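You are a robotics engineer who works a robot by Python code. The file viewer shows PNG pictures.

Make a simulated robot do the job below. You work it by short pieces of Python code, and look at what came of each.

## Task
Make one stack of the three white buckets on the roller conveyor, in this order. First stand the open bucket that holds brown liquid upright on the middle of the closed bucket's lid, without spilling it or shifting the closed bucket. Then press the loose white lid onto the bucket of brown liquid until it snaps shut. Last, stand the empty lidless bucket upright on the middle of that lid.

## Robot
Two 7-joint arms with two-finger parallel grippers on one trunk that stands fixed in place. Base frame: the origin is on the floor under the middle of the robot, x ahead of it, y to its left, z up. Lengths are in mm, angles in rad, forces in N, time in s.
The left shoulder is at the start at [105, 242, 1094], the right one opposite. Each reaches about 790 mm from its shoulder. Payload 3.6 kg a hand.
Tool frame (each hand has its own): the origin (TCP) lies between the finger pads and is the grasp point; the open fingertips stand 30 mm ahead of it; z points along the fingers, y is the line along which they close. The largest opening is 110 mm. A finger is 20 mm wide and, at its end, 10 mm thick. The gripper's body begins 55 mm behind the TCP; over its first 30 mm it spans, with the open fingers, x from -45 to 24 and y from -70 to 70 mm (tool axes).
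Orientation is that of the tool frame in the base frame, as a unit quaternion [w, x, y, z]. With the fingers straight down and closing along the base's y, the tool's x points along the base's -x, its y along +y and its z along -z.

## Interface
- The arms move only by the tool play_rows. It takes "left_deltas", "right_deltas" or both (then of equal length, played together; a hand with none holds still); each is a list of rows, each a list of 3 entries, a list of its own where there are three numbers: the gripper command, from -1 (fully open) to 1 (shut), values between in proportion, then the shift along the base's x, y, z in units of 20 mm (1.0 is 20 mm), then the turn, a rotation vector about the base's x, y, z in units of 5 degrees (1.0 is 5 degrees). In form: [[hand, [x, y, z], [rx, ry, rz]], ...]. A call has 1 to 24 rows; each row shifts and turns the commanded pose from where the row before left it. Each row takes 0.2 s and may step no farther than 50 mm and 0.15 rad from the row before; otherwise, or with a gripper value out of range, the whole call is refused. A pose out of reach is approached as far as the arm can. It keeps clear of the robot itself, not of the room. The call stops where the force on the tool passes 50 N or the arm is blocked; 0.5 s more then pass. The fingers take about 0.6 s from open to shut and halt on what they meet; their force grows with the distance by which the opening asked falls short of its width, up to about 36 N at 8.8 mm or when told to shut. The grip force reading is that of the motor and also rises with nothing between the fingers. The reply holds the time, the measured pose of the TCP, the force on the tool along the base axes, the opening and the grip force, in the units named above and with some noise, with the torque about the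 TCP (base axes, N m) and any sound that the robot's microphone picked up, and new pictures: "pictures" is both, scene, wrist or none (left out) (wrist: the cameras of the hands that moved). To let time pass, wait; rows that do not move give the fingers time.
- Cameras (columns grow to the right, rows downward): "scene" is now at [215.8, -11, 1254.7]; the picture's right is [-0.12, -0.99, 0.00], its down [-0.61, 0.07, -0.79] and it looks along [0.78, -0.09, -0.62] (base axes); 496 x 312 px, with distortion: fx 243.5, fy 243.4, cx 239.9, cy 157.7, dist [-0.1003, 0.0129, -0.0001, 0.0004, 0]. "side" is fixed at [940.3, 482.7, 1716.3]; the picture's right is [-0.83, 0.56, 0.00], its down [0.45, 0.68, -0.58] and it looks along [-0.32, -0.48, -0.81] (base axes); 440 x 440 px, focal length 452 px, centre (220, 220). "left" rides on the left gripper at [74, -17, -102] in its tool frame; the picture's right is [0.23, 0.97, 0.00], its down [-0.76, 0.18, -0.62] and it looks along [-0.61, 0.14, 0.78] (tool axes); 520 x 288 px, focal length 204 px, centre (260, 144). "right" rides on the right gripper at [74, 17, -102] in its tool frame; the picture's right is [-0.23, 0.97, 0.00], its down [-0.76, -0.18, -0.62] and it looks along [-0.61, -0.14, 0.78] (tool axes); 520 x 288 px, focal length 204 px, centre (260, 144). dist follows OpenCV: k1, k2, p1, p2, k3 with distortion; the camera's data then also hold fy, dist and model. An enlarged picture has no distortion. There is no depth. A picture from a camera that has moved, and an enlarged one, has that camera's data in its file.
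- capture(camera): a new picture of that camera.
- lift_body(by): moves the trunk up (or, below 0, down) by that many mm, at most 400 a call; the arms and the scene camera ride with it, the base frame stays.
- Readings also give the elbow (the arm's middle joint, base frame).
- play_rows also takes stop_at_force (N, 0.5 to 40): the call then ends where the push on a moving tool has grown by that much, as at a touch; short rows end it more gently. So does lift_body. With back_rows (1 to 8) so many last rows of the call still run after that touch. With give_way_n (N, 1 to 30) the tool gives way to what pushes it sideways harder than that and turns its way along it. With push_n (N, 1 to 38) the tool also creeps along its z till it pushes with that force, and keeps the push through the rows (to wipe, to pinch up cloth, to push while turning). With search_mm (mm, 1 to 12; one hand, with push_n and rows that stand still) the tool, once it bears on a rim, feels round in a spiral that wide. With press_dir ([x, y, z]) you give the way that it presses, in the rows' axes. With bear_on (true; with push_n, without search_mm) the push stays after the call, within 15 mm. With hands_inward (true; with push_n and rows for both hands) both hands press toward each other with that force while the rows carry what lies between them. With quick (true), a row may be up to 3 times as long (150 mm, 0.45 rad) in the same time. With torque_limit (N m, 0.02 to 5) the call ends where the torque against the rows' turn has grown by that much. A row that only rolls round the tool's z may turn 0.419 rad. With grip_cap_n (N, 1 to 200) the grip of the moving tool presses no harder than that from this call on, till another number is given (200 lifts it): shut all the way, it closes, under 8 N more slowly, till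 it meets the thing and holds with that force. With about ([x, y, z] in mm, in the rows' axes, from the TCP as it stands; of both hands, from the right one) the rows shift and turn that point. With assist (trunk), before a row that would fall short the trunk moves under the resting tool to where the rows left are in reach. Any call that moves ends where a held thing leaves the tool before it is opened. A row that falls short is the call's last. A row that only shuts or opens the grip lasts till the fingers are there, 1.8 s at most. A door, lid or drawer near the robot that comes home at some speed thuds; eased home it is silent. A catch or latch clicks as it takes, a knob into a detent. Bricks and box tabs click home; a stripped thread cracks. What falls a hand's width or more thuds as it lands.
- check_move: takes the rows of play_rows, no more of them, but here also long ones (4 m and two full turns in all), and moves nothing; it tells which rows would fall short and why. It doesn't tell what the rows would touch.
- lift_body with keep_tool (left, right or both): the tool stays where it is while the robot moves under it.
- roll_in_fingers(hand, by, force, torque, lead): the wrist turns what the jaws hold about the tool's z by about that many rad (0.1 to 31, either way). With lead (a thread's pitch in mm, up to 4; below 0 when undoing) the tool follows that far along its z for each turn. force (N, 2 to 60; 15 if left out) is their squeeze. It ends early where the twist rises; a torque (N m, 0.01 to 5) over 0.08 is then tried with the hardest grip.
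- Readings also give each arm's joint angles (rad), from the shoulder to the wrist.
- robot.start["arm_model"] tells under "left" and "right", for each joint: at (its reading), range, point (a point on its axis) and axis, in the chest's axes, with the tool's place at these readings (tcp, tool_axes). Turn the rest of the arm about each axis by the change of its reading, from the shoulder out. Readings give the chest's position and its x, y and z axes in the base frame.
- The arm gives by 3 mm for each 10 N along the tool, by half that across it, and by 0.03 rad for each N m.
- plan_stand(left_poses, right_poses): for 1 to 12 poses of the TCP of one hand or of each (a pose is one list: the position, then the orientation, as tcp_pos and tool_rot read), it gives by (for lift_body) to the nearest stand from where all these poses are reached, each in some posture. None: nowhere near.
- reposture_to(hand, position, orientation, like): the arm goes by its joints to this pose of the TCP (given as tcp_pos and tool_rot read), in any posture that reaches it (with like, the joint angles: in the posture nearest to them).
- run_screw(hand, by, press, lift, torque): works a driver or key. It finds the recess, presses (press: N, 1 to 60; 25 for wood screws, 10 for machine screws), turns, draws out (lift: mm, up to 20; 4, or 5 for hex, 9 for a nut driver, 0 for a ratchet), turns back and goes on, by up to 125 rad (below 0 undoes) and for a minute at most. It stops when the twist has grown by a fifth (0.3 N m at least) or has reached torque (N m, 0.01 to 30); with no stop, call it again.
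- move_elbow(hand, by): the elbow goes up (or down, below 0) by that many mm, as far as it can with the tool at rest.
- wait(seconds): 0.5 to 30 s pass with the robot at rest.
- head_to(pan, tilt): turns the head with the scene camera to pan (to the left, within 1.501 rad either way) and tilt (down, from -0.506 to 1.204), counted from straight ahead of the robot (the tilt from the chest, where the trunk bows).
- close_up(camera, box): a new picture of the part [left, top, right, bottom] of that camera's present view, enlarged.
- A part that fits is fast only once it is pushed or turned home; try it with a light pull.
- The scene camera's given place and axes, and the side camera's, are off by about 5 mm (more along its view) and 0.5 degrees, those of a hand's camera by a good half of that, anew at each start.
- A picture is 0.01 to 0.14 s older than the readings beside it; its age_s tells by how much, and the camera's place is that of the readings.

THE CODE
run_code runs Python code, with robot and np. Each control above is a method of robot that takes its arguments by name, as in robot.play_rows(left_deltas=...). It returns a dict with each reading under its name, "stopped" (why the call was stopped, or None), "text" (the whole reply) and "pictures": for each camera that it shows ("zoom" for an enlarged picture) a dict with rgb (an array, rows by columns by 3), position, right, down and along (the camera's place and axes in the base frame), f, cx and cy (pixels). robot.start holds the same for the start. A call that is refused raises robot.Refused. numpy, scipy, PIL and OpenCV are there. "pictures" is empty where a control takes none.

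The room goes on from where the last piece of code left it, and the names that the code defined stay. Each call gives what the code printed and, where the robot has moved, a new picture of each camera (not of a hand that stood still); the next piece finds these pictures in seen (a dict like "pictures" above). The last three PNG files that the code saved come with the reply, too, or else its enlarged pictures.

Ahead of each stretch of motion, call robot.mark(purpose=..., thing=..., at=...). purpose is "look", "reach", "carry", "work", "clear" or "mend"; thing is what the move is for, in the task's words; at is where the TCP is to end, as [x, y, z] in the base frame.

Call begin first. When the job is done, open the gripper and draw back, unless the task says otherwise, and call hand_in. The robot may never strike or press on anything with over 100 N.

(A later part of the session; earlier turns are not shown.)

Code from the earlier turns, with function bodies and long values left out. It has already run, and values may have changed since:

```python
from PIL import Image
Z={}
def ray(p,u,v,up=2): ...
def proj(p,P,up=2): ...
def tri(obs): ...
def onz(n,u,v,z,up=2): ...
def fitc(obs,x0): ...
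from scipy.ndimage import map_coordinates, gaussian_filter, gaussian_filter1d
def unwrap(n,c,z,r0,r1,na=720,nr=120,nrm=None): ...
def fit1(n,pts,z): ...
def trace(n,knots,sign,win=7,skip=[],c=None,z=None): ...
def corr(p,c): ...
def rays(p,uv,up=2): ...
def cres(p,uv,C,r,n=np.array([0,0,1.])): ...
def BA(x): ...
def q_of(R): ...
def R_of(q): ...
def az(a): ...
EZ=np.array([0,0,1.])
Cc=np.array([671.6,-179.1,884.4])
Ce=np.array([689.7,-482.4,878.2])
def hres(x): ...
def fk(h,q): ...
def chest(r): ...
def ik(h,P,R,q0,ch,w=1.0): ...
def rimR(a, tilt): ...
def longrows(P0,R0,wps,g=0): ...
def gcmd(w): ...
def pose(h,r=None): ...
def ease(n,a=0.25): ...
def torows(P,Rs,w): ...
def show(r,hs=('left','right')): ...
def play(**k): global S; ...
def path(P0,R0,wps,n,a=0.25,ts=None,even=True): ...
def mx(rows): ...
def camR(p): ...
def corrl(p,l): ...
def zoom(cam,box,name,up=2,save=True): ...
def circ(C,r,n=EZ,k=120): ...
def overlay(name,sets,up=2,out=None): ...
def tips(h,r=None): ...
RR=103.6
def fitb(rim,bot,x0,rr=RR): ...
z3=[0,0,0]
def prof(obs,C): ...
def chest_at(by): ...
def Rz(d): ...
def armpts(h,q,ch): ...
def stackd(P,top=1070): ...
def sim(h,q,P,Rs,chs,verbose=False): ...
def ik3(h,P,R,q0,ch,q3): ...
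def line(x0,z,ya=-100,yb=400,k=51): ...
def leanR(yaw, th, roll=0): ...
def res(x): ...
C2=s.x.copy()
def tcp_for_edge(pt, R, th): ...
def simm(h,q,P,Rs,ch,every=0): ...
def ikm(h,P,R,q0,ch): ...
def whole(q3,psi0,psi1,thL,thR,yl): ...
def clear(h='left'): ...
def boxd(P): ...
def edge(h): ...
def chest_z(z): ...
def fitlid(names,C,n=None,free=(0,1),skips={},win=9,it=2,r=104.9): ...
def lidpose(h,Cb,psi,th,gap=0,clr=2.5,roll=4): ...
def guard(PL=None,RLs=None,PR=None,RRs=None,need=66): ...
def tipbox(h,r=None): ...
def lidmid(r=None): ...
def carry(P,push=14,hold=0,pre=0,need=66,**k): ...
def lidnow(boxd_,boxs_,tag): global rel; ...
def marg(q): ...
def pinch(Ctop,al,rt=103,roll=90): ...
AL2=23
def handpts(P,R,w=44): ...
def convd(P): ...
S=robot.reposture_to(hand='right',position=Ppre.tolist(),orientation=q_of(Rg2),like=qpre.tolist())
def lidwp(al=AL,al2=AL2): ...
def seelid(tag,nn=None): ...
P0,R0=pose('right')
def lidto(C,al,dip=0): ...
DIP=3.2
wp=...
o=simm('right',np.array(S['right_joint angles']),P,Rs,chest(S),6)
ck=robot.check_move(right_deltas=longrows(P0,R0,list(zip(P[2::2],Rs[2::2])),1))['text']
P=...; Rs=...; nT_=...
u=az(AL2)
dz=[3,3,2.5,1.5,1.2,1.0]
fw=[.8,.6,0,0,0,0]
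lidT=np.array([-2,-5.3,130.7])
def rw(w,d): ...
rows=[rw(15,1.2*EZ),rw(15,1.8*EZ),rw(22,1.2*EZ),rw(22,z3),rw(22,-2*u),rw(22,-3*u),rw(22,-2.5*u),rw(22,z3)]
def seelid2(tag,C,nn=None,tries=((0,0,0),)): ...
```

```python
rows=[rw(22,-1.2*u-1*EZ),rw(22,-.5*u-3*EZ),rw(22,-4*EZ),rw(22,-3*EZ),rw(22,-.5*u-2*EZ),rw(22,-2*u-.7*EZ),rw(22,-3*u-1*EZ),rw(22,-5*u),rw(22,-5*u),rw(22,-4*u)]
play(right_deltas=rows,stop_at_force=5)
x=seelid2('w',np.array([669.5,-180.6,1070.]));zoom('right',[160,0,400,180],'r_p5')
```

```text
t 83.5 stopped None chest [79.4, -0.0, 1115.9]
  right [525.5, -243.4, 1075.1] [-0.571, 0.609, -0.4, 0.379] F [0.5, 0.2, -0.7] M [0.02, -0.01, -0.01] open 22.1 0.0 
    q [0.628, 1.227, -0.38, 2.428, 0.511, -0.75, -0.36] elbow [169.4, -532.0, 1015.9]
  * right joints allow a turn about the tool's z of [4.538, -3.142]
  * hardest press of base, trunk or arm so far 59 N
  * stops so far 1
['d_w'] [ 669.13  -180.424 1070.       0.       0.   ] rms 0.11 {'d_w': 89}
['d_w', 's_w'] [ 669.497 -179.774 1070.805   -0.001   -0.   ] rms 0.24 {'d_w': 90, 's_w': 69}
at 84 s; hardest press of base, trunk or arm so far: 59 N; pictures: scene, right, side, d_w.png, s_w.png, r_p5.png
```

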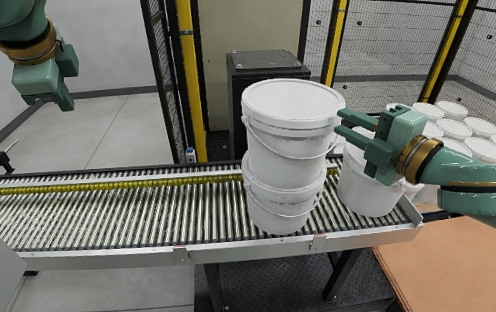

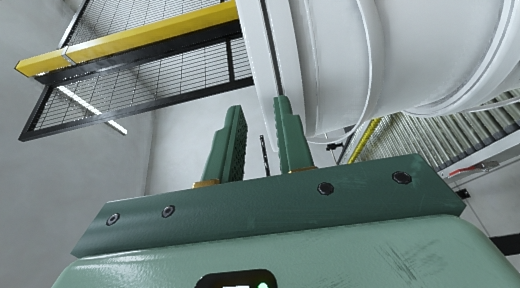

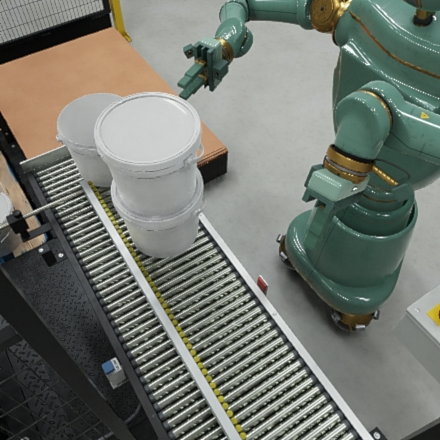

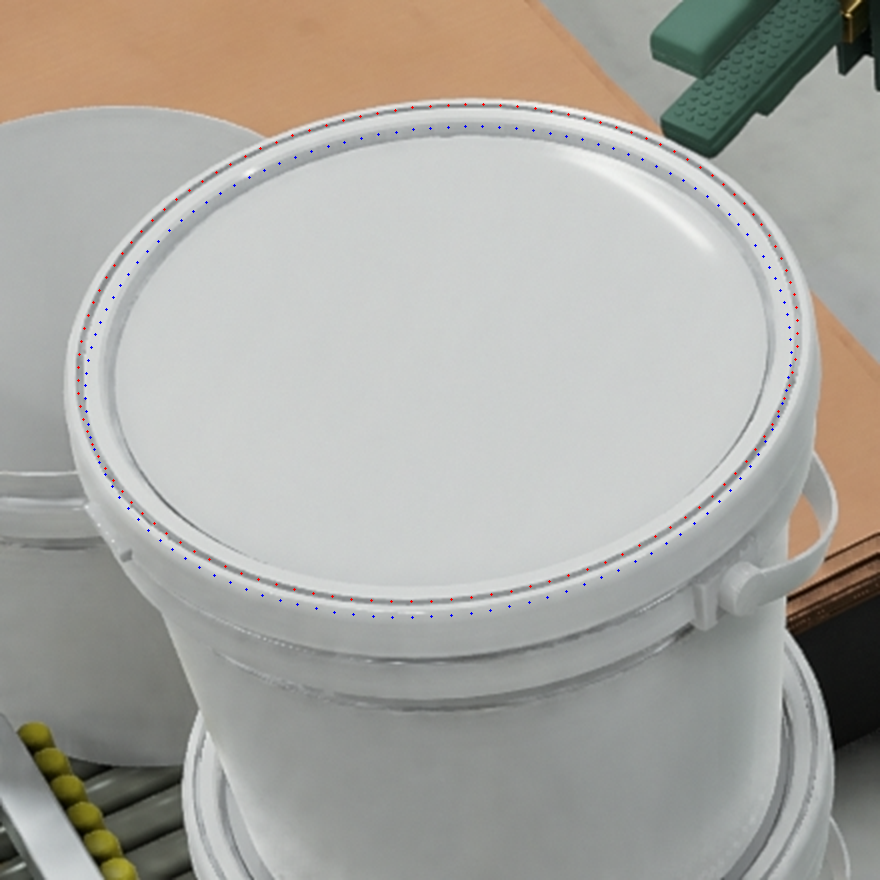

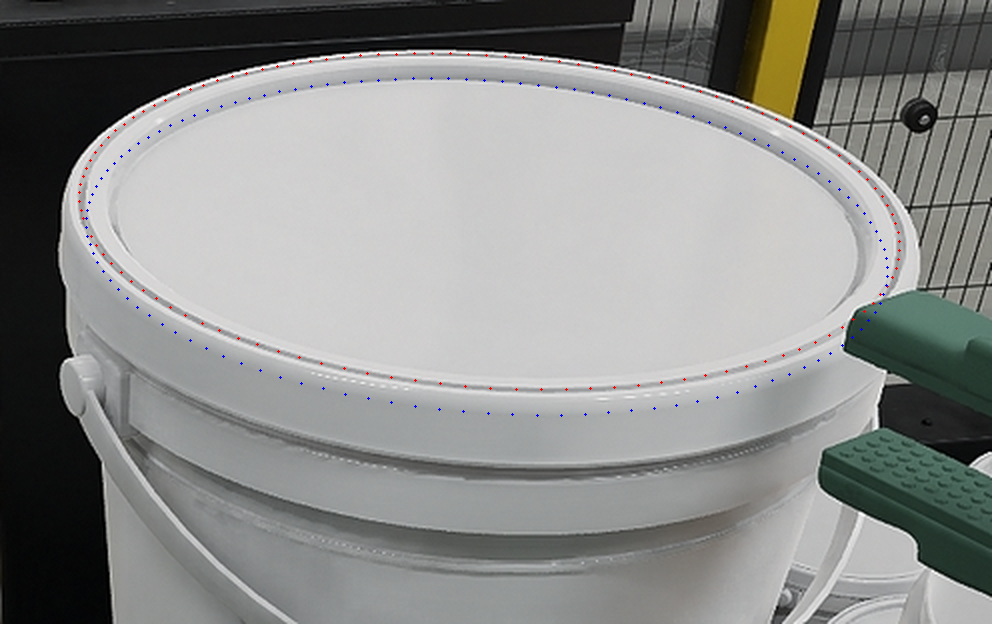

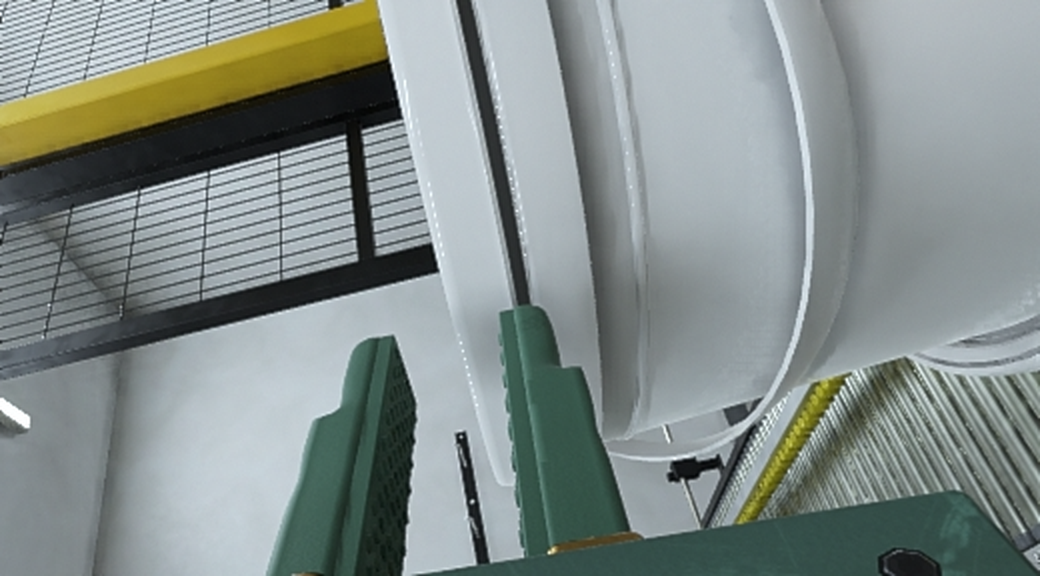

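```python
Cl2=x[:3].copy()
robot.mark(purpose='reach',thing='lid on the bucket of brown liquid',at=[664,-181,1098])
S=robot.lift_body(by=90);show(S);print(clear('left'))
ch=chest(S);qR=np.array(S['right_joint angles'])
def flip(R):return R@np.diag([-1,-1,1.])
for roll,ga,pa,fl in((-90,145,180,1),(-90,210,200,1),(-45,145,180,1),(0,145,180,0),(45,145,180,0)):
    print('=====',roll,ga,pa,fl)
    Rp=leanR(10,14,roll);Pp=np.r_[C2[:2],1069]-30*Rp[:,2]
    P,Rs=path(*pose('right'),[(Pp+40*EZ,Rp),(Pp,Rp)],16,a=.01);o=simm('right',qR,P,Rs,ch,99)
    Re=rimR(ga,3.4);Rq=rimR(pa,3.4)
    if fl:Re=flip(Re);Rq=flip(Rq)
    Ge=Ce+104.2*az(ga)-22*EZ;Pe=np.r_[C2[:2],1248.4]+104.2*az(pa)-22*EZ
    P,Rs=path(Pp,Rp,[(Pp+50*EZ,Rp),(Ge+260*EZ,Re),(Ge,Re)],16,a=.01);o=simm('right',o[-1][0],P,Rs,ch,99)
    P,Rs=path(Ge,Re,[(Ge+400*EZ,Re),(Pe+30*EZ,Rq),(Pe,Rq),(Pe+70*EZ,Rq)],20,a=.01);o=simm('right',o[-1][0],P,Rs,ch,5)
```

```text
t 85.2 stopped None chest [48.0, -0.3, 1204.5]
  left [590.9, 244.6, 1227.1] [0.125, 0.606, 0.751, 0.23] F [-0.2, 0.9, -0.6] M [0.01, 0.01, 0.03] open 0.0 27.9 
    q [2.164, 0.656, -1.642, 1.531, 2.077, -1.991, 0.131] elbow [307.9, 410.5, 1319.7]
  right [527.6, -243.4, 1164.4] [-0.571, 0.609, -0.4, 0.378] F [-0.5, -1.0, -0.6] M [0.01, -0.03, -0.01] open 22.1 0.0 
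    q [0.712, 1.178, -0.543, 2.316, 0.52, -0.717, -0.405] elbow [161.6, -521.8, 1103.3]
  * hardest press of base, trunk or arm so far 59 N
  * stops so far 1
(283, 369)
===== -90 145 180 1
right [ 528. -243. 1164.] [ 0.72  1.17 -0.55  2.31  0.52 -0.72 -0.41] 0.0 [ 163. -524. 1103.] box 686 stack 136
right [ 663. -182. 1098.] [ 1.67  0.33 -1.16  0.96  1.88 -2.03 -0.5 ] 0.0 [ 371. -318. 1203.] box 632 stack 83
right [ 663. -182. 1098.] [ 1.67  0.33 -1.16  0.96  1.88 -2.03 -0.5 ] 0.0 [ 371. -318. 1203.] box 632 stack 83
right [ 604. -423.  856.] [ 1.29  0.66 -1.22  0.78  1.72 -1.61 -0.39] 0.0 [ 312. -412. 1104.] box 688 stack 129
right [ 604. -423.  856.] [ 1.29  0.66 -1.22  0.78  1.72 -1.61 -0.39] 0.0 [ 312. -412. 1104.] box 688 stack 129
right [ 604. -423. 1053.] [ 1.62  0.76 -1.22  0.98  2.06 -2.15 -0.04] 0.0 [ 311. -438. 1191.] box 688 stack 138
right [ 604. -423. 1251.] [ 2.1   0.36 -1.23  0.15  2.13 -2.54 -0.19] 1.4 [ 341. -326. 1329.] box 688 stack 271
right [ 579. -262. 1256.] [ 2.13  0.05 -1.03  0.03  2.33 -2.86 -0.07] 24.0 [ 345. -231. 1346.] box 688 stack 254
right [ 566. -180. 1296.] [ 2.22 -0.1  -1.31  0.03  2.86 -2.86  0.11] 35.9 [ 332. -184. 1360.] box 680 stack 296
===== -90 210 200 1
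right [ 528. -243. 1164.] [ 0.72  1.17 -0.55  2.31  0.52 -0.72 -0.41] 0.0 [ 163. -524. 1103.] box 686 stack 136
right [ 663. -182. 1098.] [ 1.67  0.33 -1.16  0.96  1.88 -2.03 -0.5 ] 0.0 [ 371. -318. 1203.] box 632 stack 83
right [ 663. -182. 1098.] [ 1.67  0.33 -1.16  0.96  1.88 -2.03 -0.5 ] 0.0 [ 371. -318. 1203.] box 632 stack 83
right [ 599. -534.  856.] [ 1.42  0.5  -0.4   0.03  1.   -1.51 -2.2 ] 16.9 [ 343. -382. 1149.] box 688 stack 227
right [ 599. -534.  856.] [ 1.36  0.53 -0.25  0.12  0.89 -1.58 -2.14] 17.1 [ 334. -392. 1136.] box 688 stack 237
right [ 599. -534. 1062.] [ 1.69  0.53 -0.16  0.19  0.95 -2.13 -1.85] 0.4 [ 338. -397. 1228.] box 688 stack 250
right [ 599. -523. 1256.] [-1.07  2.57  0.58  0.03 -2.86 -2.52 -1.55] 67.4 [ 328. -399. 1277.] box 688 stack 328
right [ 581. -320. 1256.] [-1.03  2.57  1.67  0.9  -2.56  2.6   0.46] 0.0 [ 321. -388. 1315.] box 688 stack 248
right [ 572. -216. 1296.] [-0.18  2.57  0.31  0.67 -0.42  2.28  0.52] 242.1 [ 175. -405. 1447.] box 688 stack 504
===== -45 145 180 1
right [ 528. -243. 1164.] [ 0.72  1.17 -0.55  2.31  0.52 -0.72 -0.41] 0.0 [ 163. -524. 1103.] box 686 stack 136
right [ 663. -182. 1098.] [ 1.72  0.35 -1.27  0.96  1.94 -1.96 -1.31] 0.0 [ 370. -322. 1214.] box 632 stack 83
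right [ 663. -182. 1098.] [ 1.72  0.35 -1.27  0.96  1.94 -1.96 -1.31] 0.0 [ 370. -322. 1214.] box 632 stack 83
right [ 604. -423.  856.] [ 1.39  0.68 -1.51  0.78  1.89 -1.5  -0.41] 0.0 [ 316. -415. 1124.] box 688 stack 129
right [ 604. -423.  856.] [ 1.39  0.68 -1.51  0.78  1.89 -1.5  -0.41] 0.0 [ 316. -415. 1124.] box 688 stack 129
right [ 604. -423. 1053.] [ 1.75  0.78 -1.5   0.98  2.16 -2.   -0.11] 0.0 [ 308. -442. 1215.] box 688 stack 138
right [ 604. -423. 1251.] [ 2.12  0.35 -1.48  0.13  2.34 -2.51 -0.23] 1.8 [ 343. -323. 1328.] box 688 stack 271
right [ 579. -262. 1256.] [ 2.14  0.05 -1.28  0.03  2.56 -2.86 -0.08] 23.2 [ 348. -229. 1341.] box 687 stack 254
right [ 566. -180. 1296.] [ 2.22 -0.1  -1.31  0.03  2.86 -2.86  0.11] 35.9 [ 332. -184. 1360.] box 680 stack 296
===== 0 145 180 0
right [ 528. -243. 1164.] [ 0.72  1.17 -0.55  2.31  0.52 -0.72 -0.41] 0.0 [ 163. -524. 1103.] box 686 stack 136
right [ 663. -182. 1098.] [ 1.75  0.36 -1.35  0.96  1.98 -1.9  -2.12] 0.0 [ 369. -324. 1223.] box 632 stack 83
right [ 663. -182. 1098.] [ 1.75  0.36 -1.35  0.96  1.98 -1.9  -2.12] 0.0 [ 369. -324. 1223.] box 632 stack 83
right [ 604. -423.  856.] [ 1.46  0.14 -2.57  0.03  2.86 -1.8  -3.  ] 121.4 [ 363. -269. 1102.] box 671 stack 22
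right [ 604. -423.  856.] [ 1.46  0.14 -2.57  0.03  2.86 -1.8  -3.  ] 121.4 [ 363. -269. 1102.] box 671 stack 22
right [ 604. -423. 1053.] [ 1.79  0.3   2.57  0.03 -1.96 -2.06 -3.  ] 145.7 [ 362. -348. 1204.] box 688 stack 138
right [ 604. -423. 1251.] [ 1.97  0.34 -0.31  0.33  1.61 -2.86 -3.  ] 13.9 [ 346. -339. 1308.] box 688 stack 267
right [ 579. -262. 1256.] [ 2.03  0.48 -1.29  0.98  2.78 -2.8  -2.75] 0.0 [ 338. -362. 1303.] box 688 stack 243
right [ 566. -180. 1296.] [ 2.22  0.32 -1.55  0.89  2.86 -2.57 -3.  ] 8.5 [ 332. -312. 1354.] box 688 stack 283
===== 45 145 180 0
right [ 528. -243. 1164.] [ 0.72  1.17 -0.55  2.31  0.52 -0.72 -0.41] 0.0 [ 163. -524. 1103.] box 686 stack 136
right [ 663. -182. 1098.] [ 1.78  0.36 -1.42  0.96  2.02 -1.86 -2.92] 0.0 [ 368. -326. 1230.] box 632 stack 83
right [ 663. -182. 1098.] [ 1.78  0.36 -1.42  0.96  2.02 -1.86 -2.92] 0.0 [ 368. -326. 1230.] box 632 stack 83
right [ 604. -423.  856.] [-1.15  2.57 -2.57  0.03  1.06 -2.86 -3.  ] 329.9 [ 303. -425. 1297.] box 688 stack 284
right [ 604. -423.  856.] [-1.15  2.57 -2.57  0.03  1.06 -2.86 -3.  ] 329.9 [ 303. -425. 1297.] box 688 stack 284
right [ 604. -423. 1053.] [-1.15  2.57 -2.57  0.03  0.8  -2.86 -3.  ] 117.5 [ 303. -425. 1297.] box 688 stack 302
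right [ 604. -423. 1251.] [-0.83  2.57 -2.57  0.03  0.76 -2.86 -3.  ] 98.9 [ 260. -425. 1367.] box 688 stack 409
right [ 579. -262. 1256.] [-1.02  2.57 -2.57  0.03  1.68 -2.86 -3.  ] 220.6 [ 289. -425. 1326.] box 688 stack 335
right [ 566. -180. 1296.] [-1.08  2.57 -2.57  0.03  2.25 -2.86 -3.  ] 312.1 [ 296. -425. 1313.] box 688 stack 355
at 85 s; hardest press of base, trunk or arm so far: 59 N; pictures: scene, right, left, side
```

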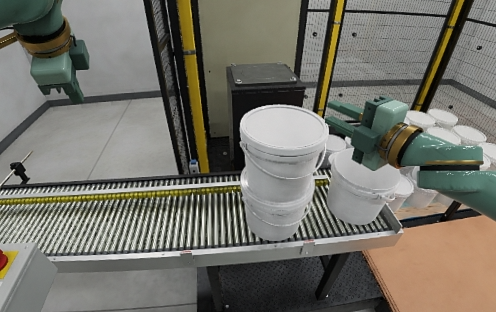

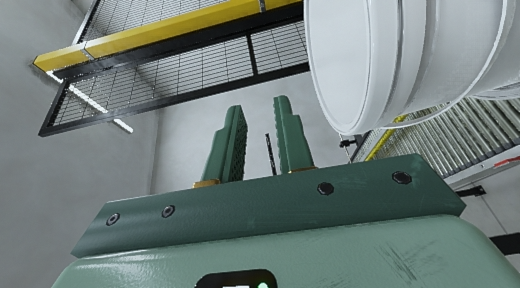

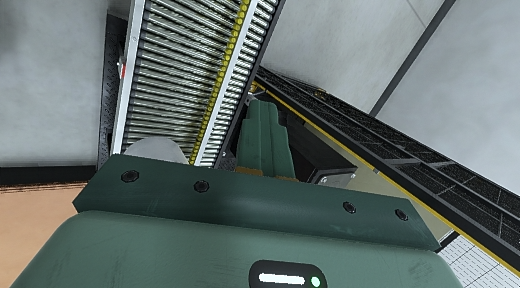

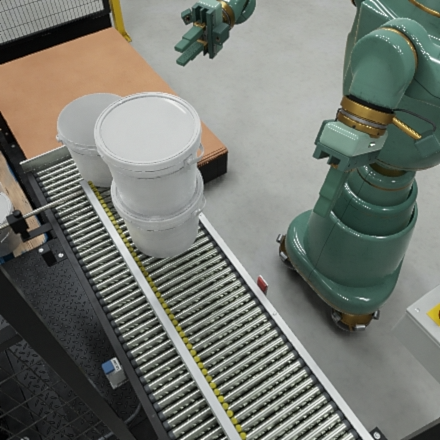

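```python
Rp=leanR(10,14,-90);Pp=tcp_for_edge(np.r_[C2[:2],1067.5],Rp,14)
P,Rs=path(*pose('right'),[(Pp+[-8,-3,42],Rp),(Pp+9*EZ,Rp)],15,a=.2)
rows=torows(P,Rs,np.maximum(0,np.linspace(18,-40,15)));ck=robot.check_move(right_deltas=rows)['text']
print(mx(rows),ck,[round(stackd(handpts(p,R,0),1072).min()) for p,R in zip(P,Rs)])
if ck=='every row is in reach':
    play(right_deltas=rows);print(edge('right'))
    if S['stopped'] is None:
        robot.mark(purpose='work',thing='lid on the bucket of brown liquid',at=Pp.tolist())
        play(right_deltas=[[1,[0,0,-.12],z3]]*7,stop_at_force=4);print(edge('right'))
        play(right_deltas=[[1,z3,z3]]*8,push_n=30,press_dir=[0,0,-1]);print(edge('right'))
        x=seelid2('x',Cl2)
```

```text
(np.float64(25.7), np.float64(0.117)) every row is in reach [81, 80, 77, 74, 71, 68, 65, 63, 60, 58, 55, 52, 46, 34, 12, 4]
t 88.7 stopped None chest [48.0, 0.2, 1204.6]
  right [670.6, -179.9, 1108.9] [-0.094, 0.759, -0.639, 0.082] F [-0.7, 1.2, 0.2] M [-0.01, 0.01, 0.03] open 0.0 28.6 
    q [1.693, 0.295, -1.143, 0.892, 1.874, -2.039, -0.531] elbow [374.2, -304.5, 1209.6]
  * right joints allow a turn about the tool's z of [3.665, -2.443]
  * hardest press of base, trunk or arm so far 59 N
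  * stops so far 1
[ 668.39229611 -180.41961975 1077.35866143]
t 90.4 stopped stopped in row 6 (right hand): the force on the tool changed by as much as was asked; the commanded pose now lies on the row's line, as far along as the tool got chest [47.9, 0.1, 1204.6]
  right [670.8, -179.9, 1098.9] [-0.094, 0.759, -0.639, 0.082] F [0.0, 0.2, 2.3] M [0.03, -0.03, -0.02] open 0.0 27.6 
    q [1.674, 0.302, -1.143, 0.906, 1.857, -2.019, -0.536] elbow [374.7, -308.5, 1206.4]
  * right joints allow a turn about the tool's z of [3.665, -2.443]
  * hardest press of base, trunk or arm so far 59 N
  * stops so far 1
  * stopped in row 6 (right hand) the force on the tool changed by as much as was asked; the commanded pose now lies on the row's line, as far along as the tool got
[ 668.59229611 -180.41961975 1067.35866143]
t 92.2 stopped None chest [45.9, 1.0, 1205.2]
  right [669.2, -180.9, 1099.9] [-0.101, 0.759, -0.638, 0.086] F [3.4, -2.9, 29.5] M [-0.04, -0.09, -0.05] open 0.0 28.0 
    q [1.663, 0.311, -1.14, 0.927, 1.84, -2.002, -0.536] elbow [373.4, -314.0, 1202.4]
  * left_mean force [-0.05, -0.05, 0.02]
  * right_mean force [3.8, -1.92, 24.03]
  * right joints allow a turn about the tool's z of [3.665, -2.443]
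  * hardest press of base, trunk or arm so far 59 N
  * stops so far 1
[ 667.472847   -181.25460398 1068.32641613]
['d_x'] [ 669.203 -178.96  1070.805    0.       0.   ] rms 0.16 {'d_x': 76}
['d_x', 's_x'] [ 669.115 -179.394 1070.476   -0.001    0.   ] rms 0.21 {'d_x': 76, 's_x': 80}
at 92 s; hardest press of base, trunk or arm so far: 59 N; pictures: scene, right, left, side, d_x.png, s_x.png
```

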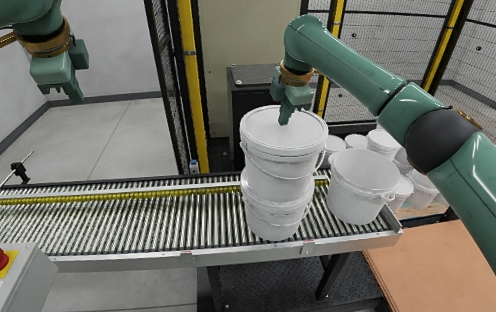

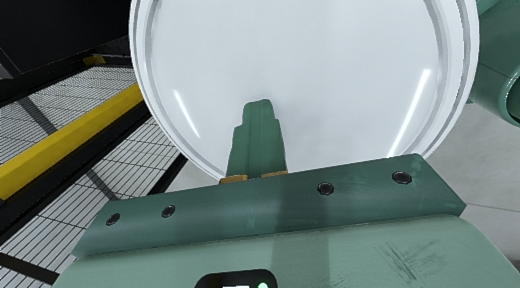

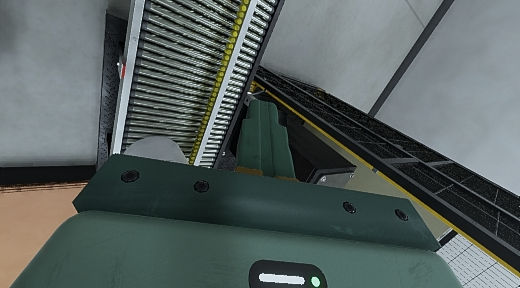

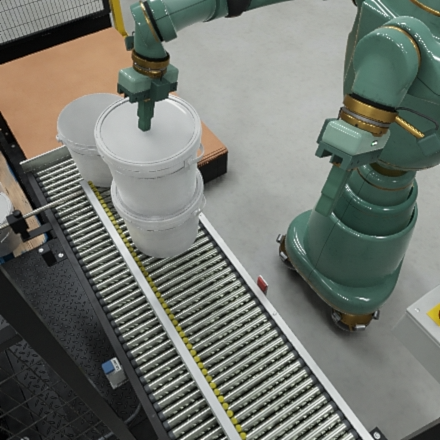

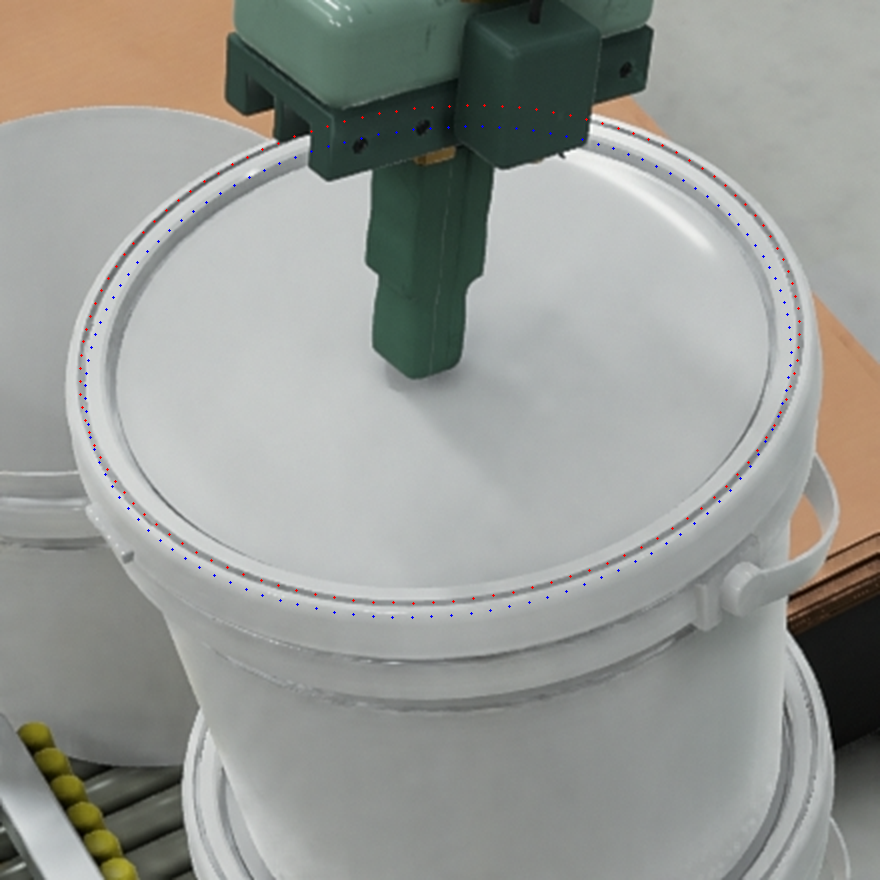

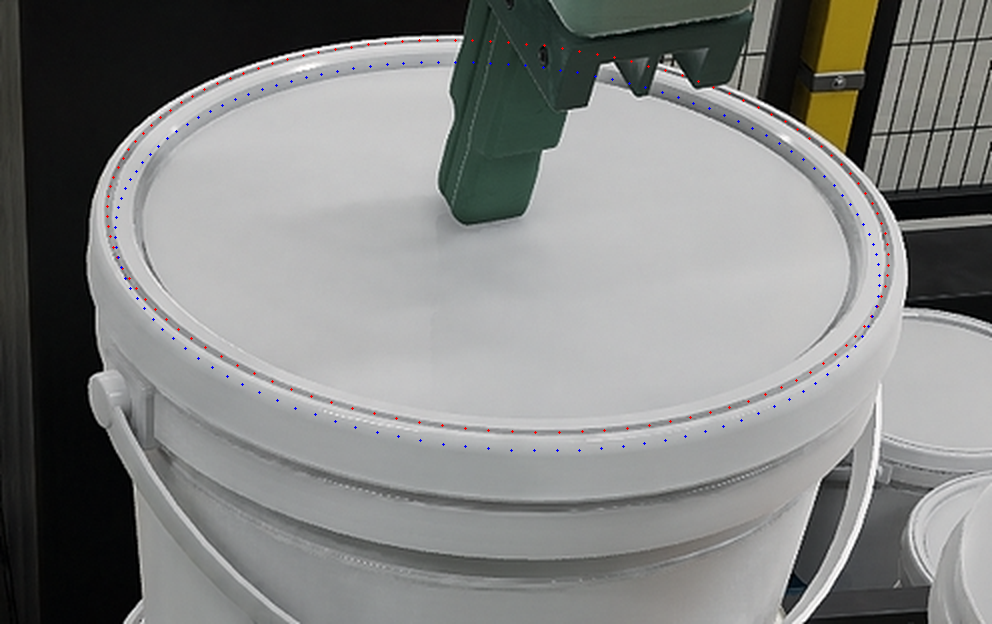

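```python
print(S['text'][-300:])
play(right_deltas=[[1,[.02,-.01,0],z3]]+[[1,z3,z3]]*5,push_n=38,press_dir=[0,0,-1]);print(edge('right'))
if 'heard' not in S:
    play(right_deltas=[[1,[0,0,-.05],z3]]*2+[[1,z3,z3]]*4);print(edge('right'))
x=seelid2('y',Cl2)
```

```text
the tool's z of: [3.665, -2.443]
trunk travel left (down, up): [-318.0, 445.0]
chest position: [45.9, 1.0, 1205.2]
chest axes: [[0.9915, -0.0001, -0.1303], [0.0, 1.0, -0.0005], [0.1303, 0.0005, 0.9915]]
head pan, tilt: [-0.117, 0.665]
hardest press of base, trunk or arm so far: 59 N
stops so far: 1
t 93.5 stopped None chest [43.9, 1.0, 1204.4]
  right [668.7, -180.9, 1099.8] [-0.102, 0.758, -0.639, 0.086] F [2.7, -0.8, 38.4] M [-0.04, -0.05, -0.01] open 0.0 27.9 
    q [1.66, 0.312, -1.138, 0.93, 1.834, -1.997, -0.538] elbow [373.5, -312.5, 1201.1]
  * left_mean force [-0.19, -0.25, -0.05]
  * right_mean force [3.14, -1.56, 37.36]
  * right joints allow a turn about the tool's z of [3.665, -2.443]
  * hardest press of base, trunk or arm so far 59 N
  * stops so far 1
[ 667.01131675 -181.19043105 1068.22367978]
t 94.8 stopped None chest [43.8, 1.0, 1204.4]
  right [668.3, -179.8, 1099.1] [-0.102, 0.758, -0.638, 0.088] F [4.1, -1.3, 40.2] M [-0.04, -0.07, -0.01] open 0.0 27.8 
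    q [1.66, 0.314, -1.138, 0.934, 1.834, -1.997, -0.538] elbow [372.2, -313.4, 1199.7]
  * left_mean force [-0.18, -0.05, 0.02]
  * right_mean force [3.82, -1.57, 39.44]
  * right joints allow a turn about the tool's z of [3.665, -2.443]
  * hardest press of base, trunk or arm so far 59 N
  * stops so far 1
[ 666.71385298 -180.17837232 1067.51929431]
['d_y'] [ 668.659 -178.693 1070.805    0.       0.   ] rms 0.15 {'d_y': 76}
['d_y', 's_y'] [ 668.521 -179.278 1070.345   -0.       0.   ] rms 0.22 {'d_y': 76, 's_y': 80}
at 95 s; hardest press of base, trunk or arm so far: 59 N; pictures: scene, side, d_y.png, s_y.png
```

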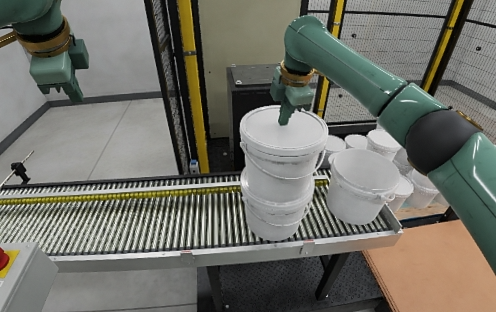

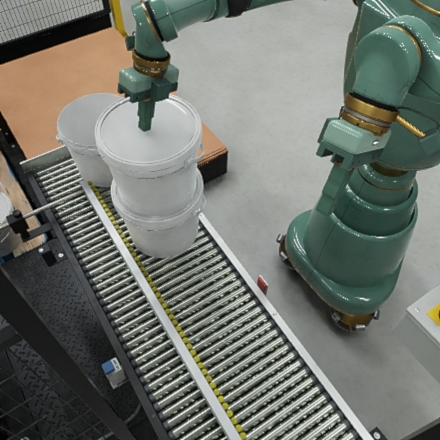

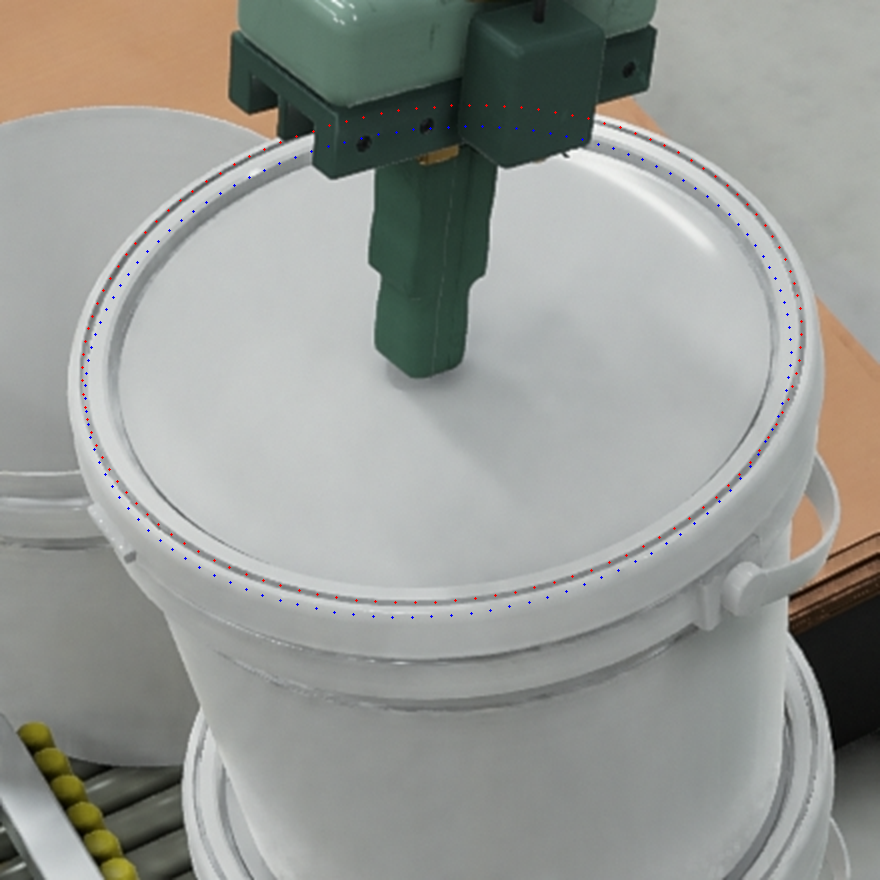

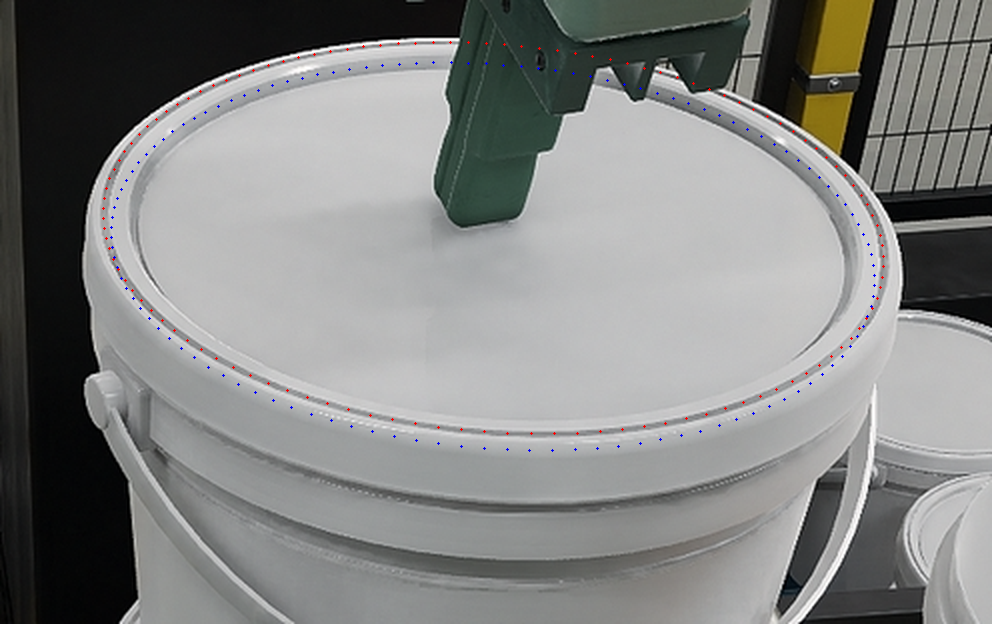

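```python
def cyl(n,C,r,a0,a1,z0,z1,na=300,nz=400):
    p=Z[n];g=p['rgb'].astype(float).mean(-1)
    aa,zz=np.meshgrid(np.radians(np.linspace(a0,a1,na)),np.linspace(z0,z1,nz))
    uv=proj(p,np.c_[(C[0]+r*np.cos(aa)).ravel(),(C[1]+r*np.sin(aa)).ravel(),(C[2]+zz).ravel()],1)-.5
    return map_coordinates(g,[uv[:,1],uv[:,0]],order=3).reshape(aa.shape)
zoom('side',[115,140,188,213],'d_z1',save=False);zoom('side',[120,195,193,268],'d_z2',save=False)
zoom('scene',[250,135,325,182],'s_z1',save=False);zoom('scene',[245,185,320,232],'s_z2',save=False)
Cw=np.array([669.5,-179.8,1070.8]);Cy=x[:3]
ims=[cyl('d_w',Cw,110,40,100,5,-45,200,500),cyl('d_z1',Cy,110,40,100,5,-45,200,500),cyl('d_z2',Cc,110,40,100,5,-45,200,500),cyl('s_z1',Cy,110,130,190,5,-45,200,500),cyl('s_z2',Cc,110,130,190,5,-45,200,500),cyl('s_h3',Cc,110,130,190,5,-45,200,500)]
U=np.clip((np.hstack(ims)-80)*1.8,0,255);U=np.stack([U]*3,-1);U[::50,::8]=[255,0,0]
Image.fromarray(U.astype(np.uint8)).save('seat.png')
```

```text
at 95 s; hardest press of base, trunk or arm so far: 59 N; pictures: seat.png
```

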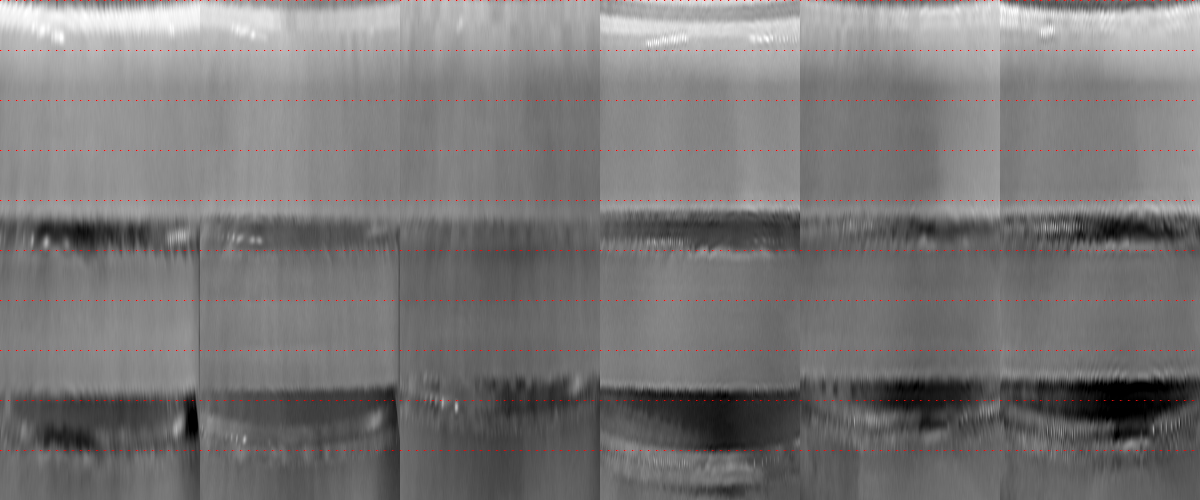

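```python
for k in range(4):
    F=np.array(S['right_mean force'])
    if F[2]>45 or 'heard' in S or S['stopped']:break
    d=min(2.2,(47-F[2])*0.33)
    play(right_deltas=[[1,[.012,-.004,-d/40],z3]]*2+[[1,z3,z3]]*3)
x=seelid2('y',Cl2)
zoom('side',[115,140,188,213],'d_z1',save=False);zoom('scene',[250,135,325,182],'s_z1',save=False);Cy=x[:3]
def seat():
    ims=[cyl('d_w',Cw,110,40,100,5,-45,200,500),cyl('d_z1',Cy,110,40,100,5,-45,200,500),cyl('d_z2',Cc,110,40,100,5,-45,200,500),cyl('s_z1',Cy,110,130,190,5,-45,200,500),cyl('s_z2',Cc,110,130,190,5,-45,200,500)]
    U=np.clip((np.hstack(ims)-80)*1.8,0,255);U=np.stack([U]*3,-1);U[::50,::8]=[255,0,0]
    Image.fromarray(U.astype(np.uint8)).save('seat.png')
seat()
```

```text
t 95.9 stopped None chest [43.5, 1.1, 1204.4]
  right [668.0, -179.8, 1099.1] [-0.103, 0.758, -0.638, 0.089] F [4.3, -1.9, 43.0] M [-0.05, -0.11, -0.01] open 0.0 28.0 
    q [1.658, 0.316, -1.136, 0.939, 1.833, -1.995, -0.536] elbow [372.3, -313.3, 1202.3]
  * left_mean force [0.48, 0.12, 0.02]
  * right_mean force [4.63, -1.64, 43.68]
  * right joints allow a turn about the tool's z of [3.665, -2.443]
  * hardest press of base, trunk or arm so far 59 N
  * stops so far 1
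t 97.0 stopped None chest [43.5, 1.9, 1204.1]
  right [668.0, -179.7, 1099.0] [-0.103, 0.758, -0.638, 0.089] F [2.7, -1.7, 47.3] M [-0.06, -0.05, -0.05] open 0.0 28.0 
    q [1.658, 0.314, -1.136, 0.932, 1.831, -1.993, -0.539] elbow [368.3, -316.0, 1203.5]
  * left_mean force [-0.14, 0.03, -0.08]
  * right_mean force [2.4, -1.47, 46.74]
  * right joints allow a turn about the tool's z of [3.665, -2.443]
  * hardest press of base, trunk or arm so far 59 N
  * stops so far 1
['d_y'] [ 668.461 -178.52  1070.805    0.       0.   ] rms 0.18 {'d_y': 76}
['d_y', 's_y'] [ 668.286 -179.182 1070.262   -0.       0.   ] rms 0.21 {'d_y': 76, 's_y': 79}
at 97 s; hardest press of base, trunk or arm so far: 59 N; pictures: scene, side, d_y.png, s_y.png, seat.png
```

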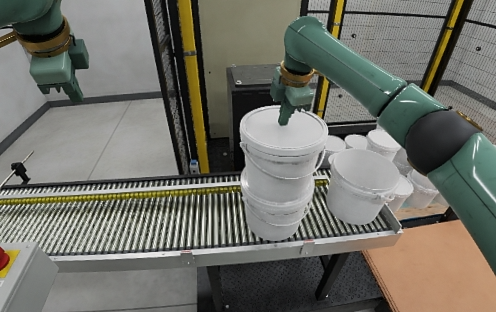

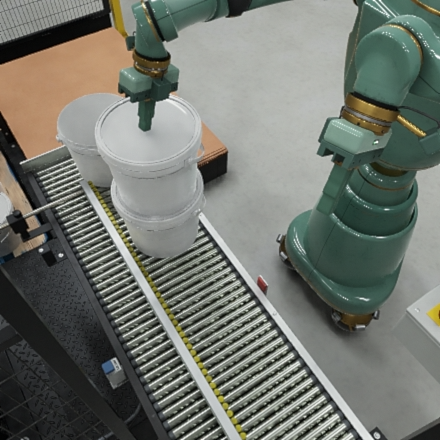

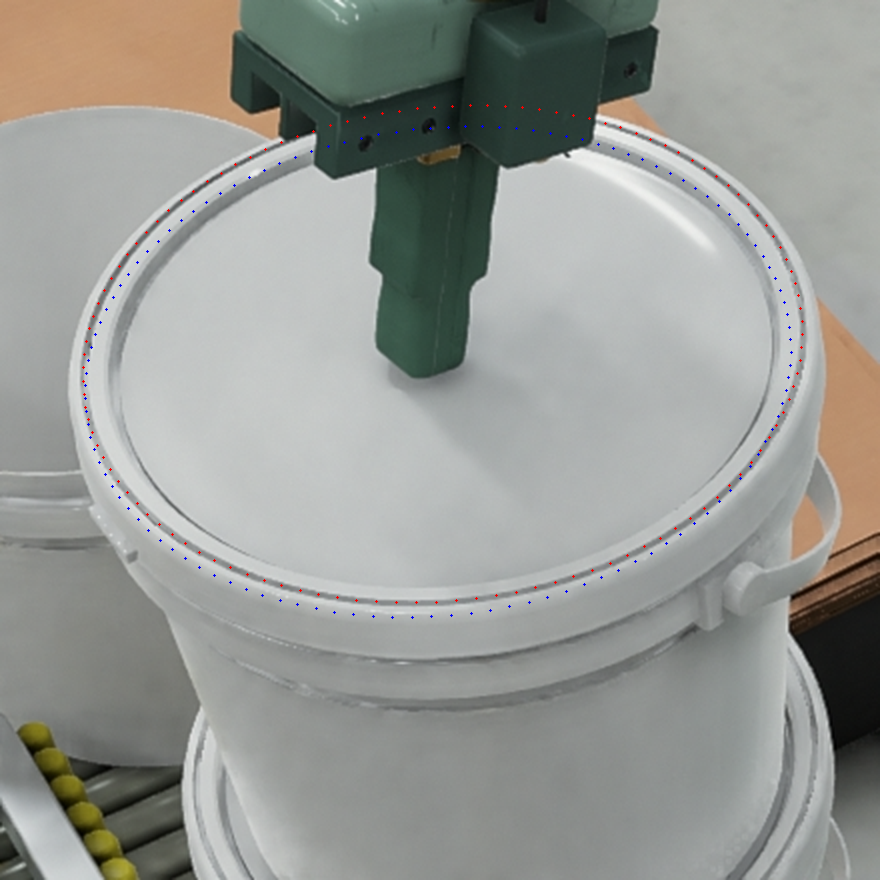

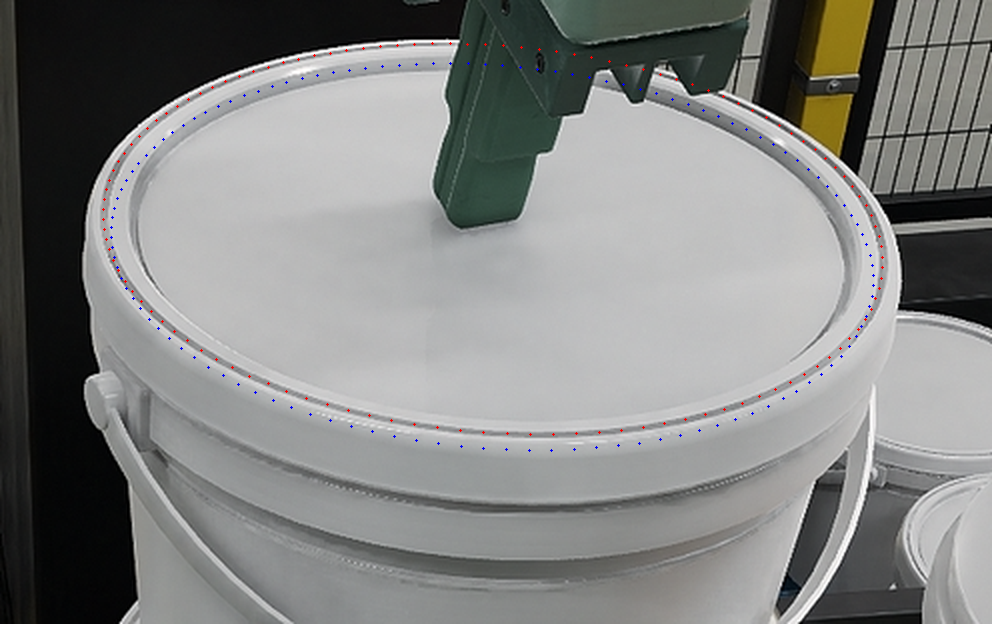

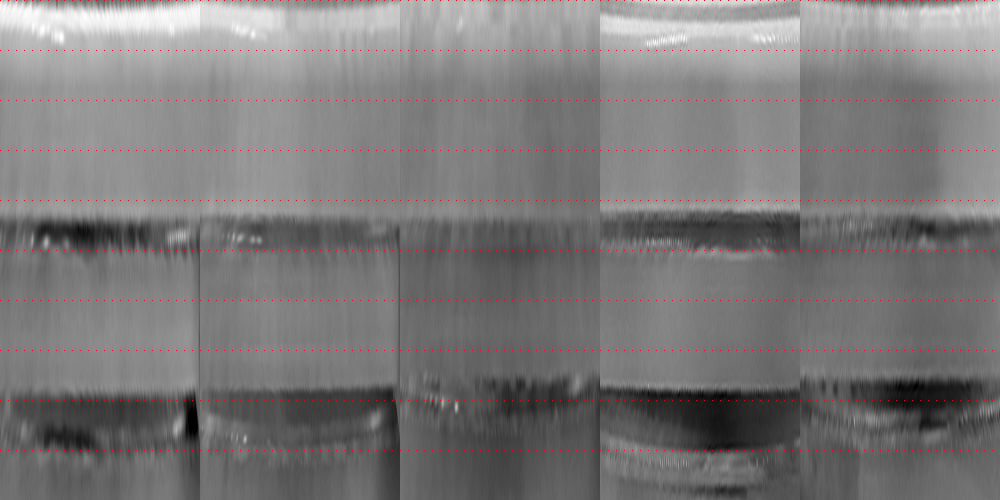

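```python
Cy=np.array([669.2,-179.6,1070.6])
Rt=leanR(10,1.5,-90);Pt=np.r_[Cy[:2],1068]-104.2*az(10)-30*Rt[:,2]
robot.mark(purpose='work',thing='lid on the bucket of brown liquid',at=Pt.tolist())
P0=pose('right')[0]
rows=[[1,[0,0,-.15],z3],[1,[0,0,-.3],z3],[1,[0,0,-.35],z3]]
P,Rs=path(P0+[1,0,0],Rp,[(P0+[-6,-1,14],Rp),(Pt+[14,2,20],Rt),(Pt+9*EZ,Rt)],8,a=.2)
play(right_deltas=rows+torows(P,Rs,[0,8,16,24,24,24,24,24]));print(Pt+9*EZ)
x=seelid2('y',Cy);print(fitlid(['d_y'],Cy))
```

```text
t 97.9 stopped stopped in row 3 (right hand): the force on the tool passed its limit at 51 N (the readings are from after the stop); the commanded pose is now the measured one chest [50.2, 0.4, 1203.9]
  right [673.5, -181.0, 1097.6] [-0.104, 0.757, -0.639, 0.087] F [5.4, 0.0, 4.9] M [0.01, -0.08, 0.04] open 0.0 0.0 
    q [1.663, 0.314, -1.131, 0.934, 1.833, -2.002, -0.534] elbow [373.8, -313.3, 1201.3]
  * right joints allow a turn about the tool's z of [3.665, -2.443]
  * heard snap
  * hardest press of base, trunk or arm so far 59 N
  * stops so far 2, the hardest at 51 N
  * stopped in row 3 (right hand) the force on the tool passed its limit at 51 N (the readings are from after the stop); the commanded pose is now the measured one
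[ 565.80965429 -197.83050749 1106.98971975]
['d_y'] [ 672.511 -177.662 1070.6      0.       0.   ] rms 0.19 {'d_y': 77}
['d_y', 's_y'] [ 671.928 -179.088 1069.126   -0.003    0.001] rms 0.19 {'d_y': 77, 's_y': 80}
['d_y'] [ 672.486 -177.709 1070.6      0.       0.   ] rms 0.22 {'d_y': 77}
[ 672.48632882 -177.70863633 1070.6           0.            0.        ]
at 98 s; hardest force stop 51 N; hardest press of base, trunk or arm so far: 59 N; pictures: scene, right, left, side, d_y.png, s_y.png
```

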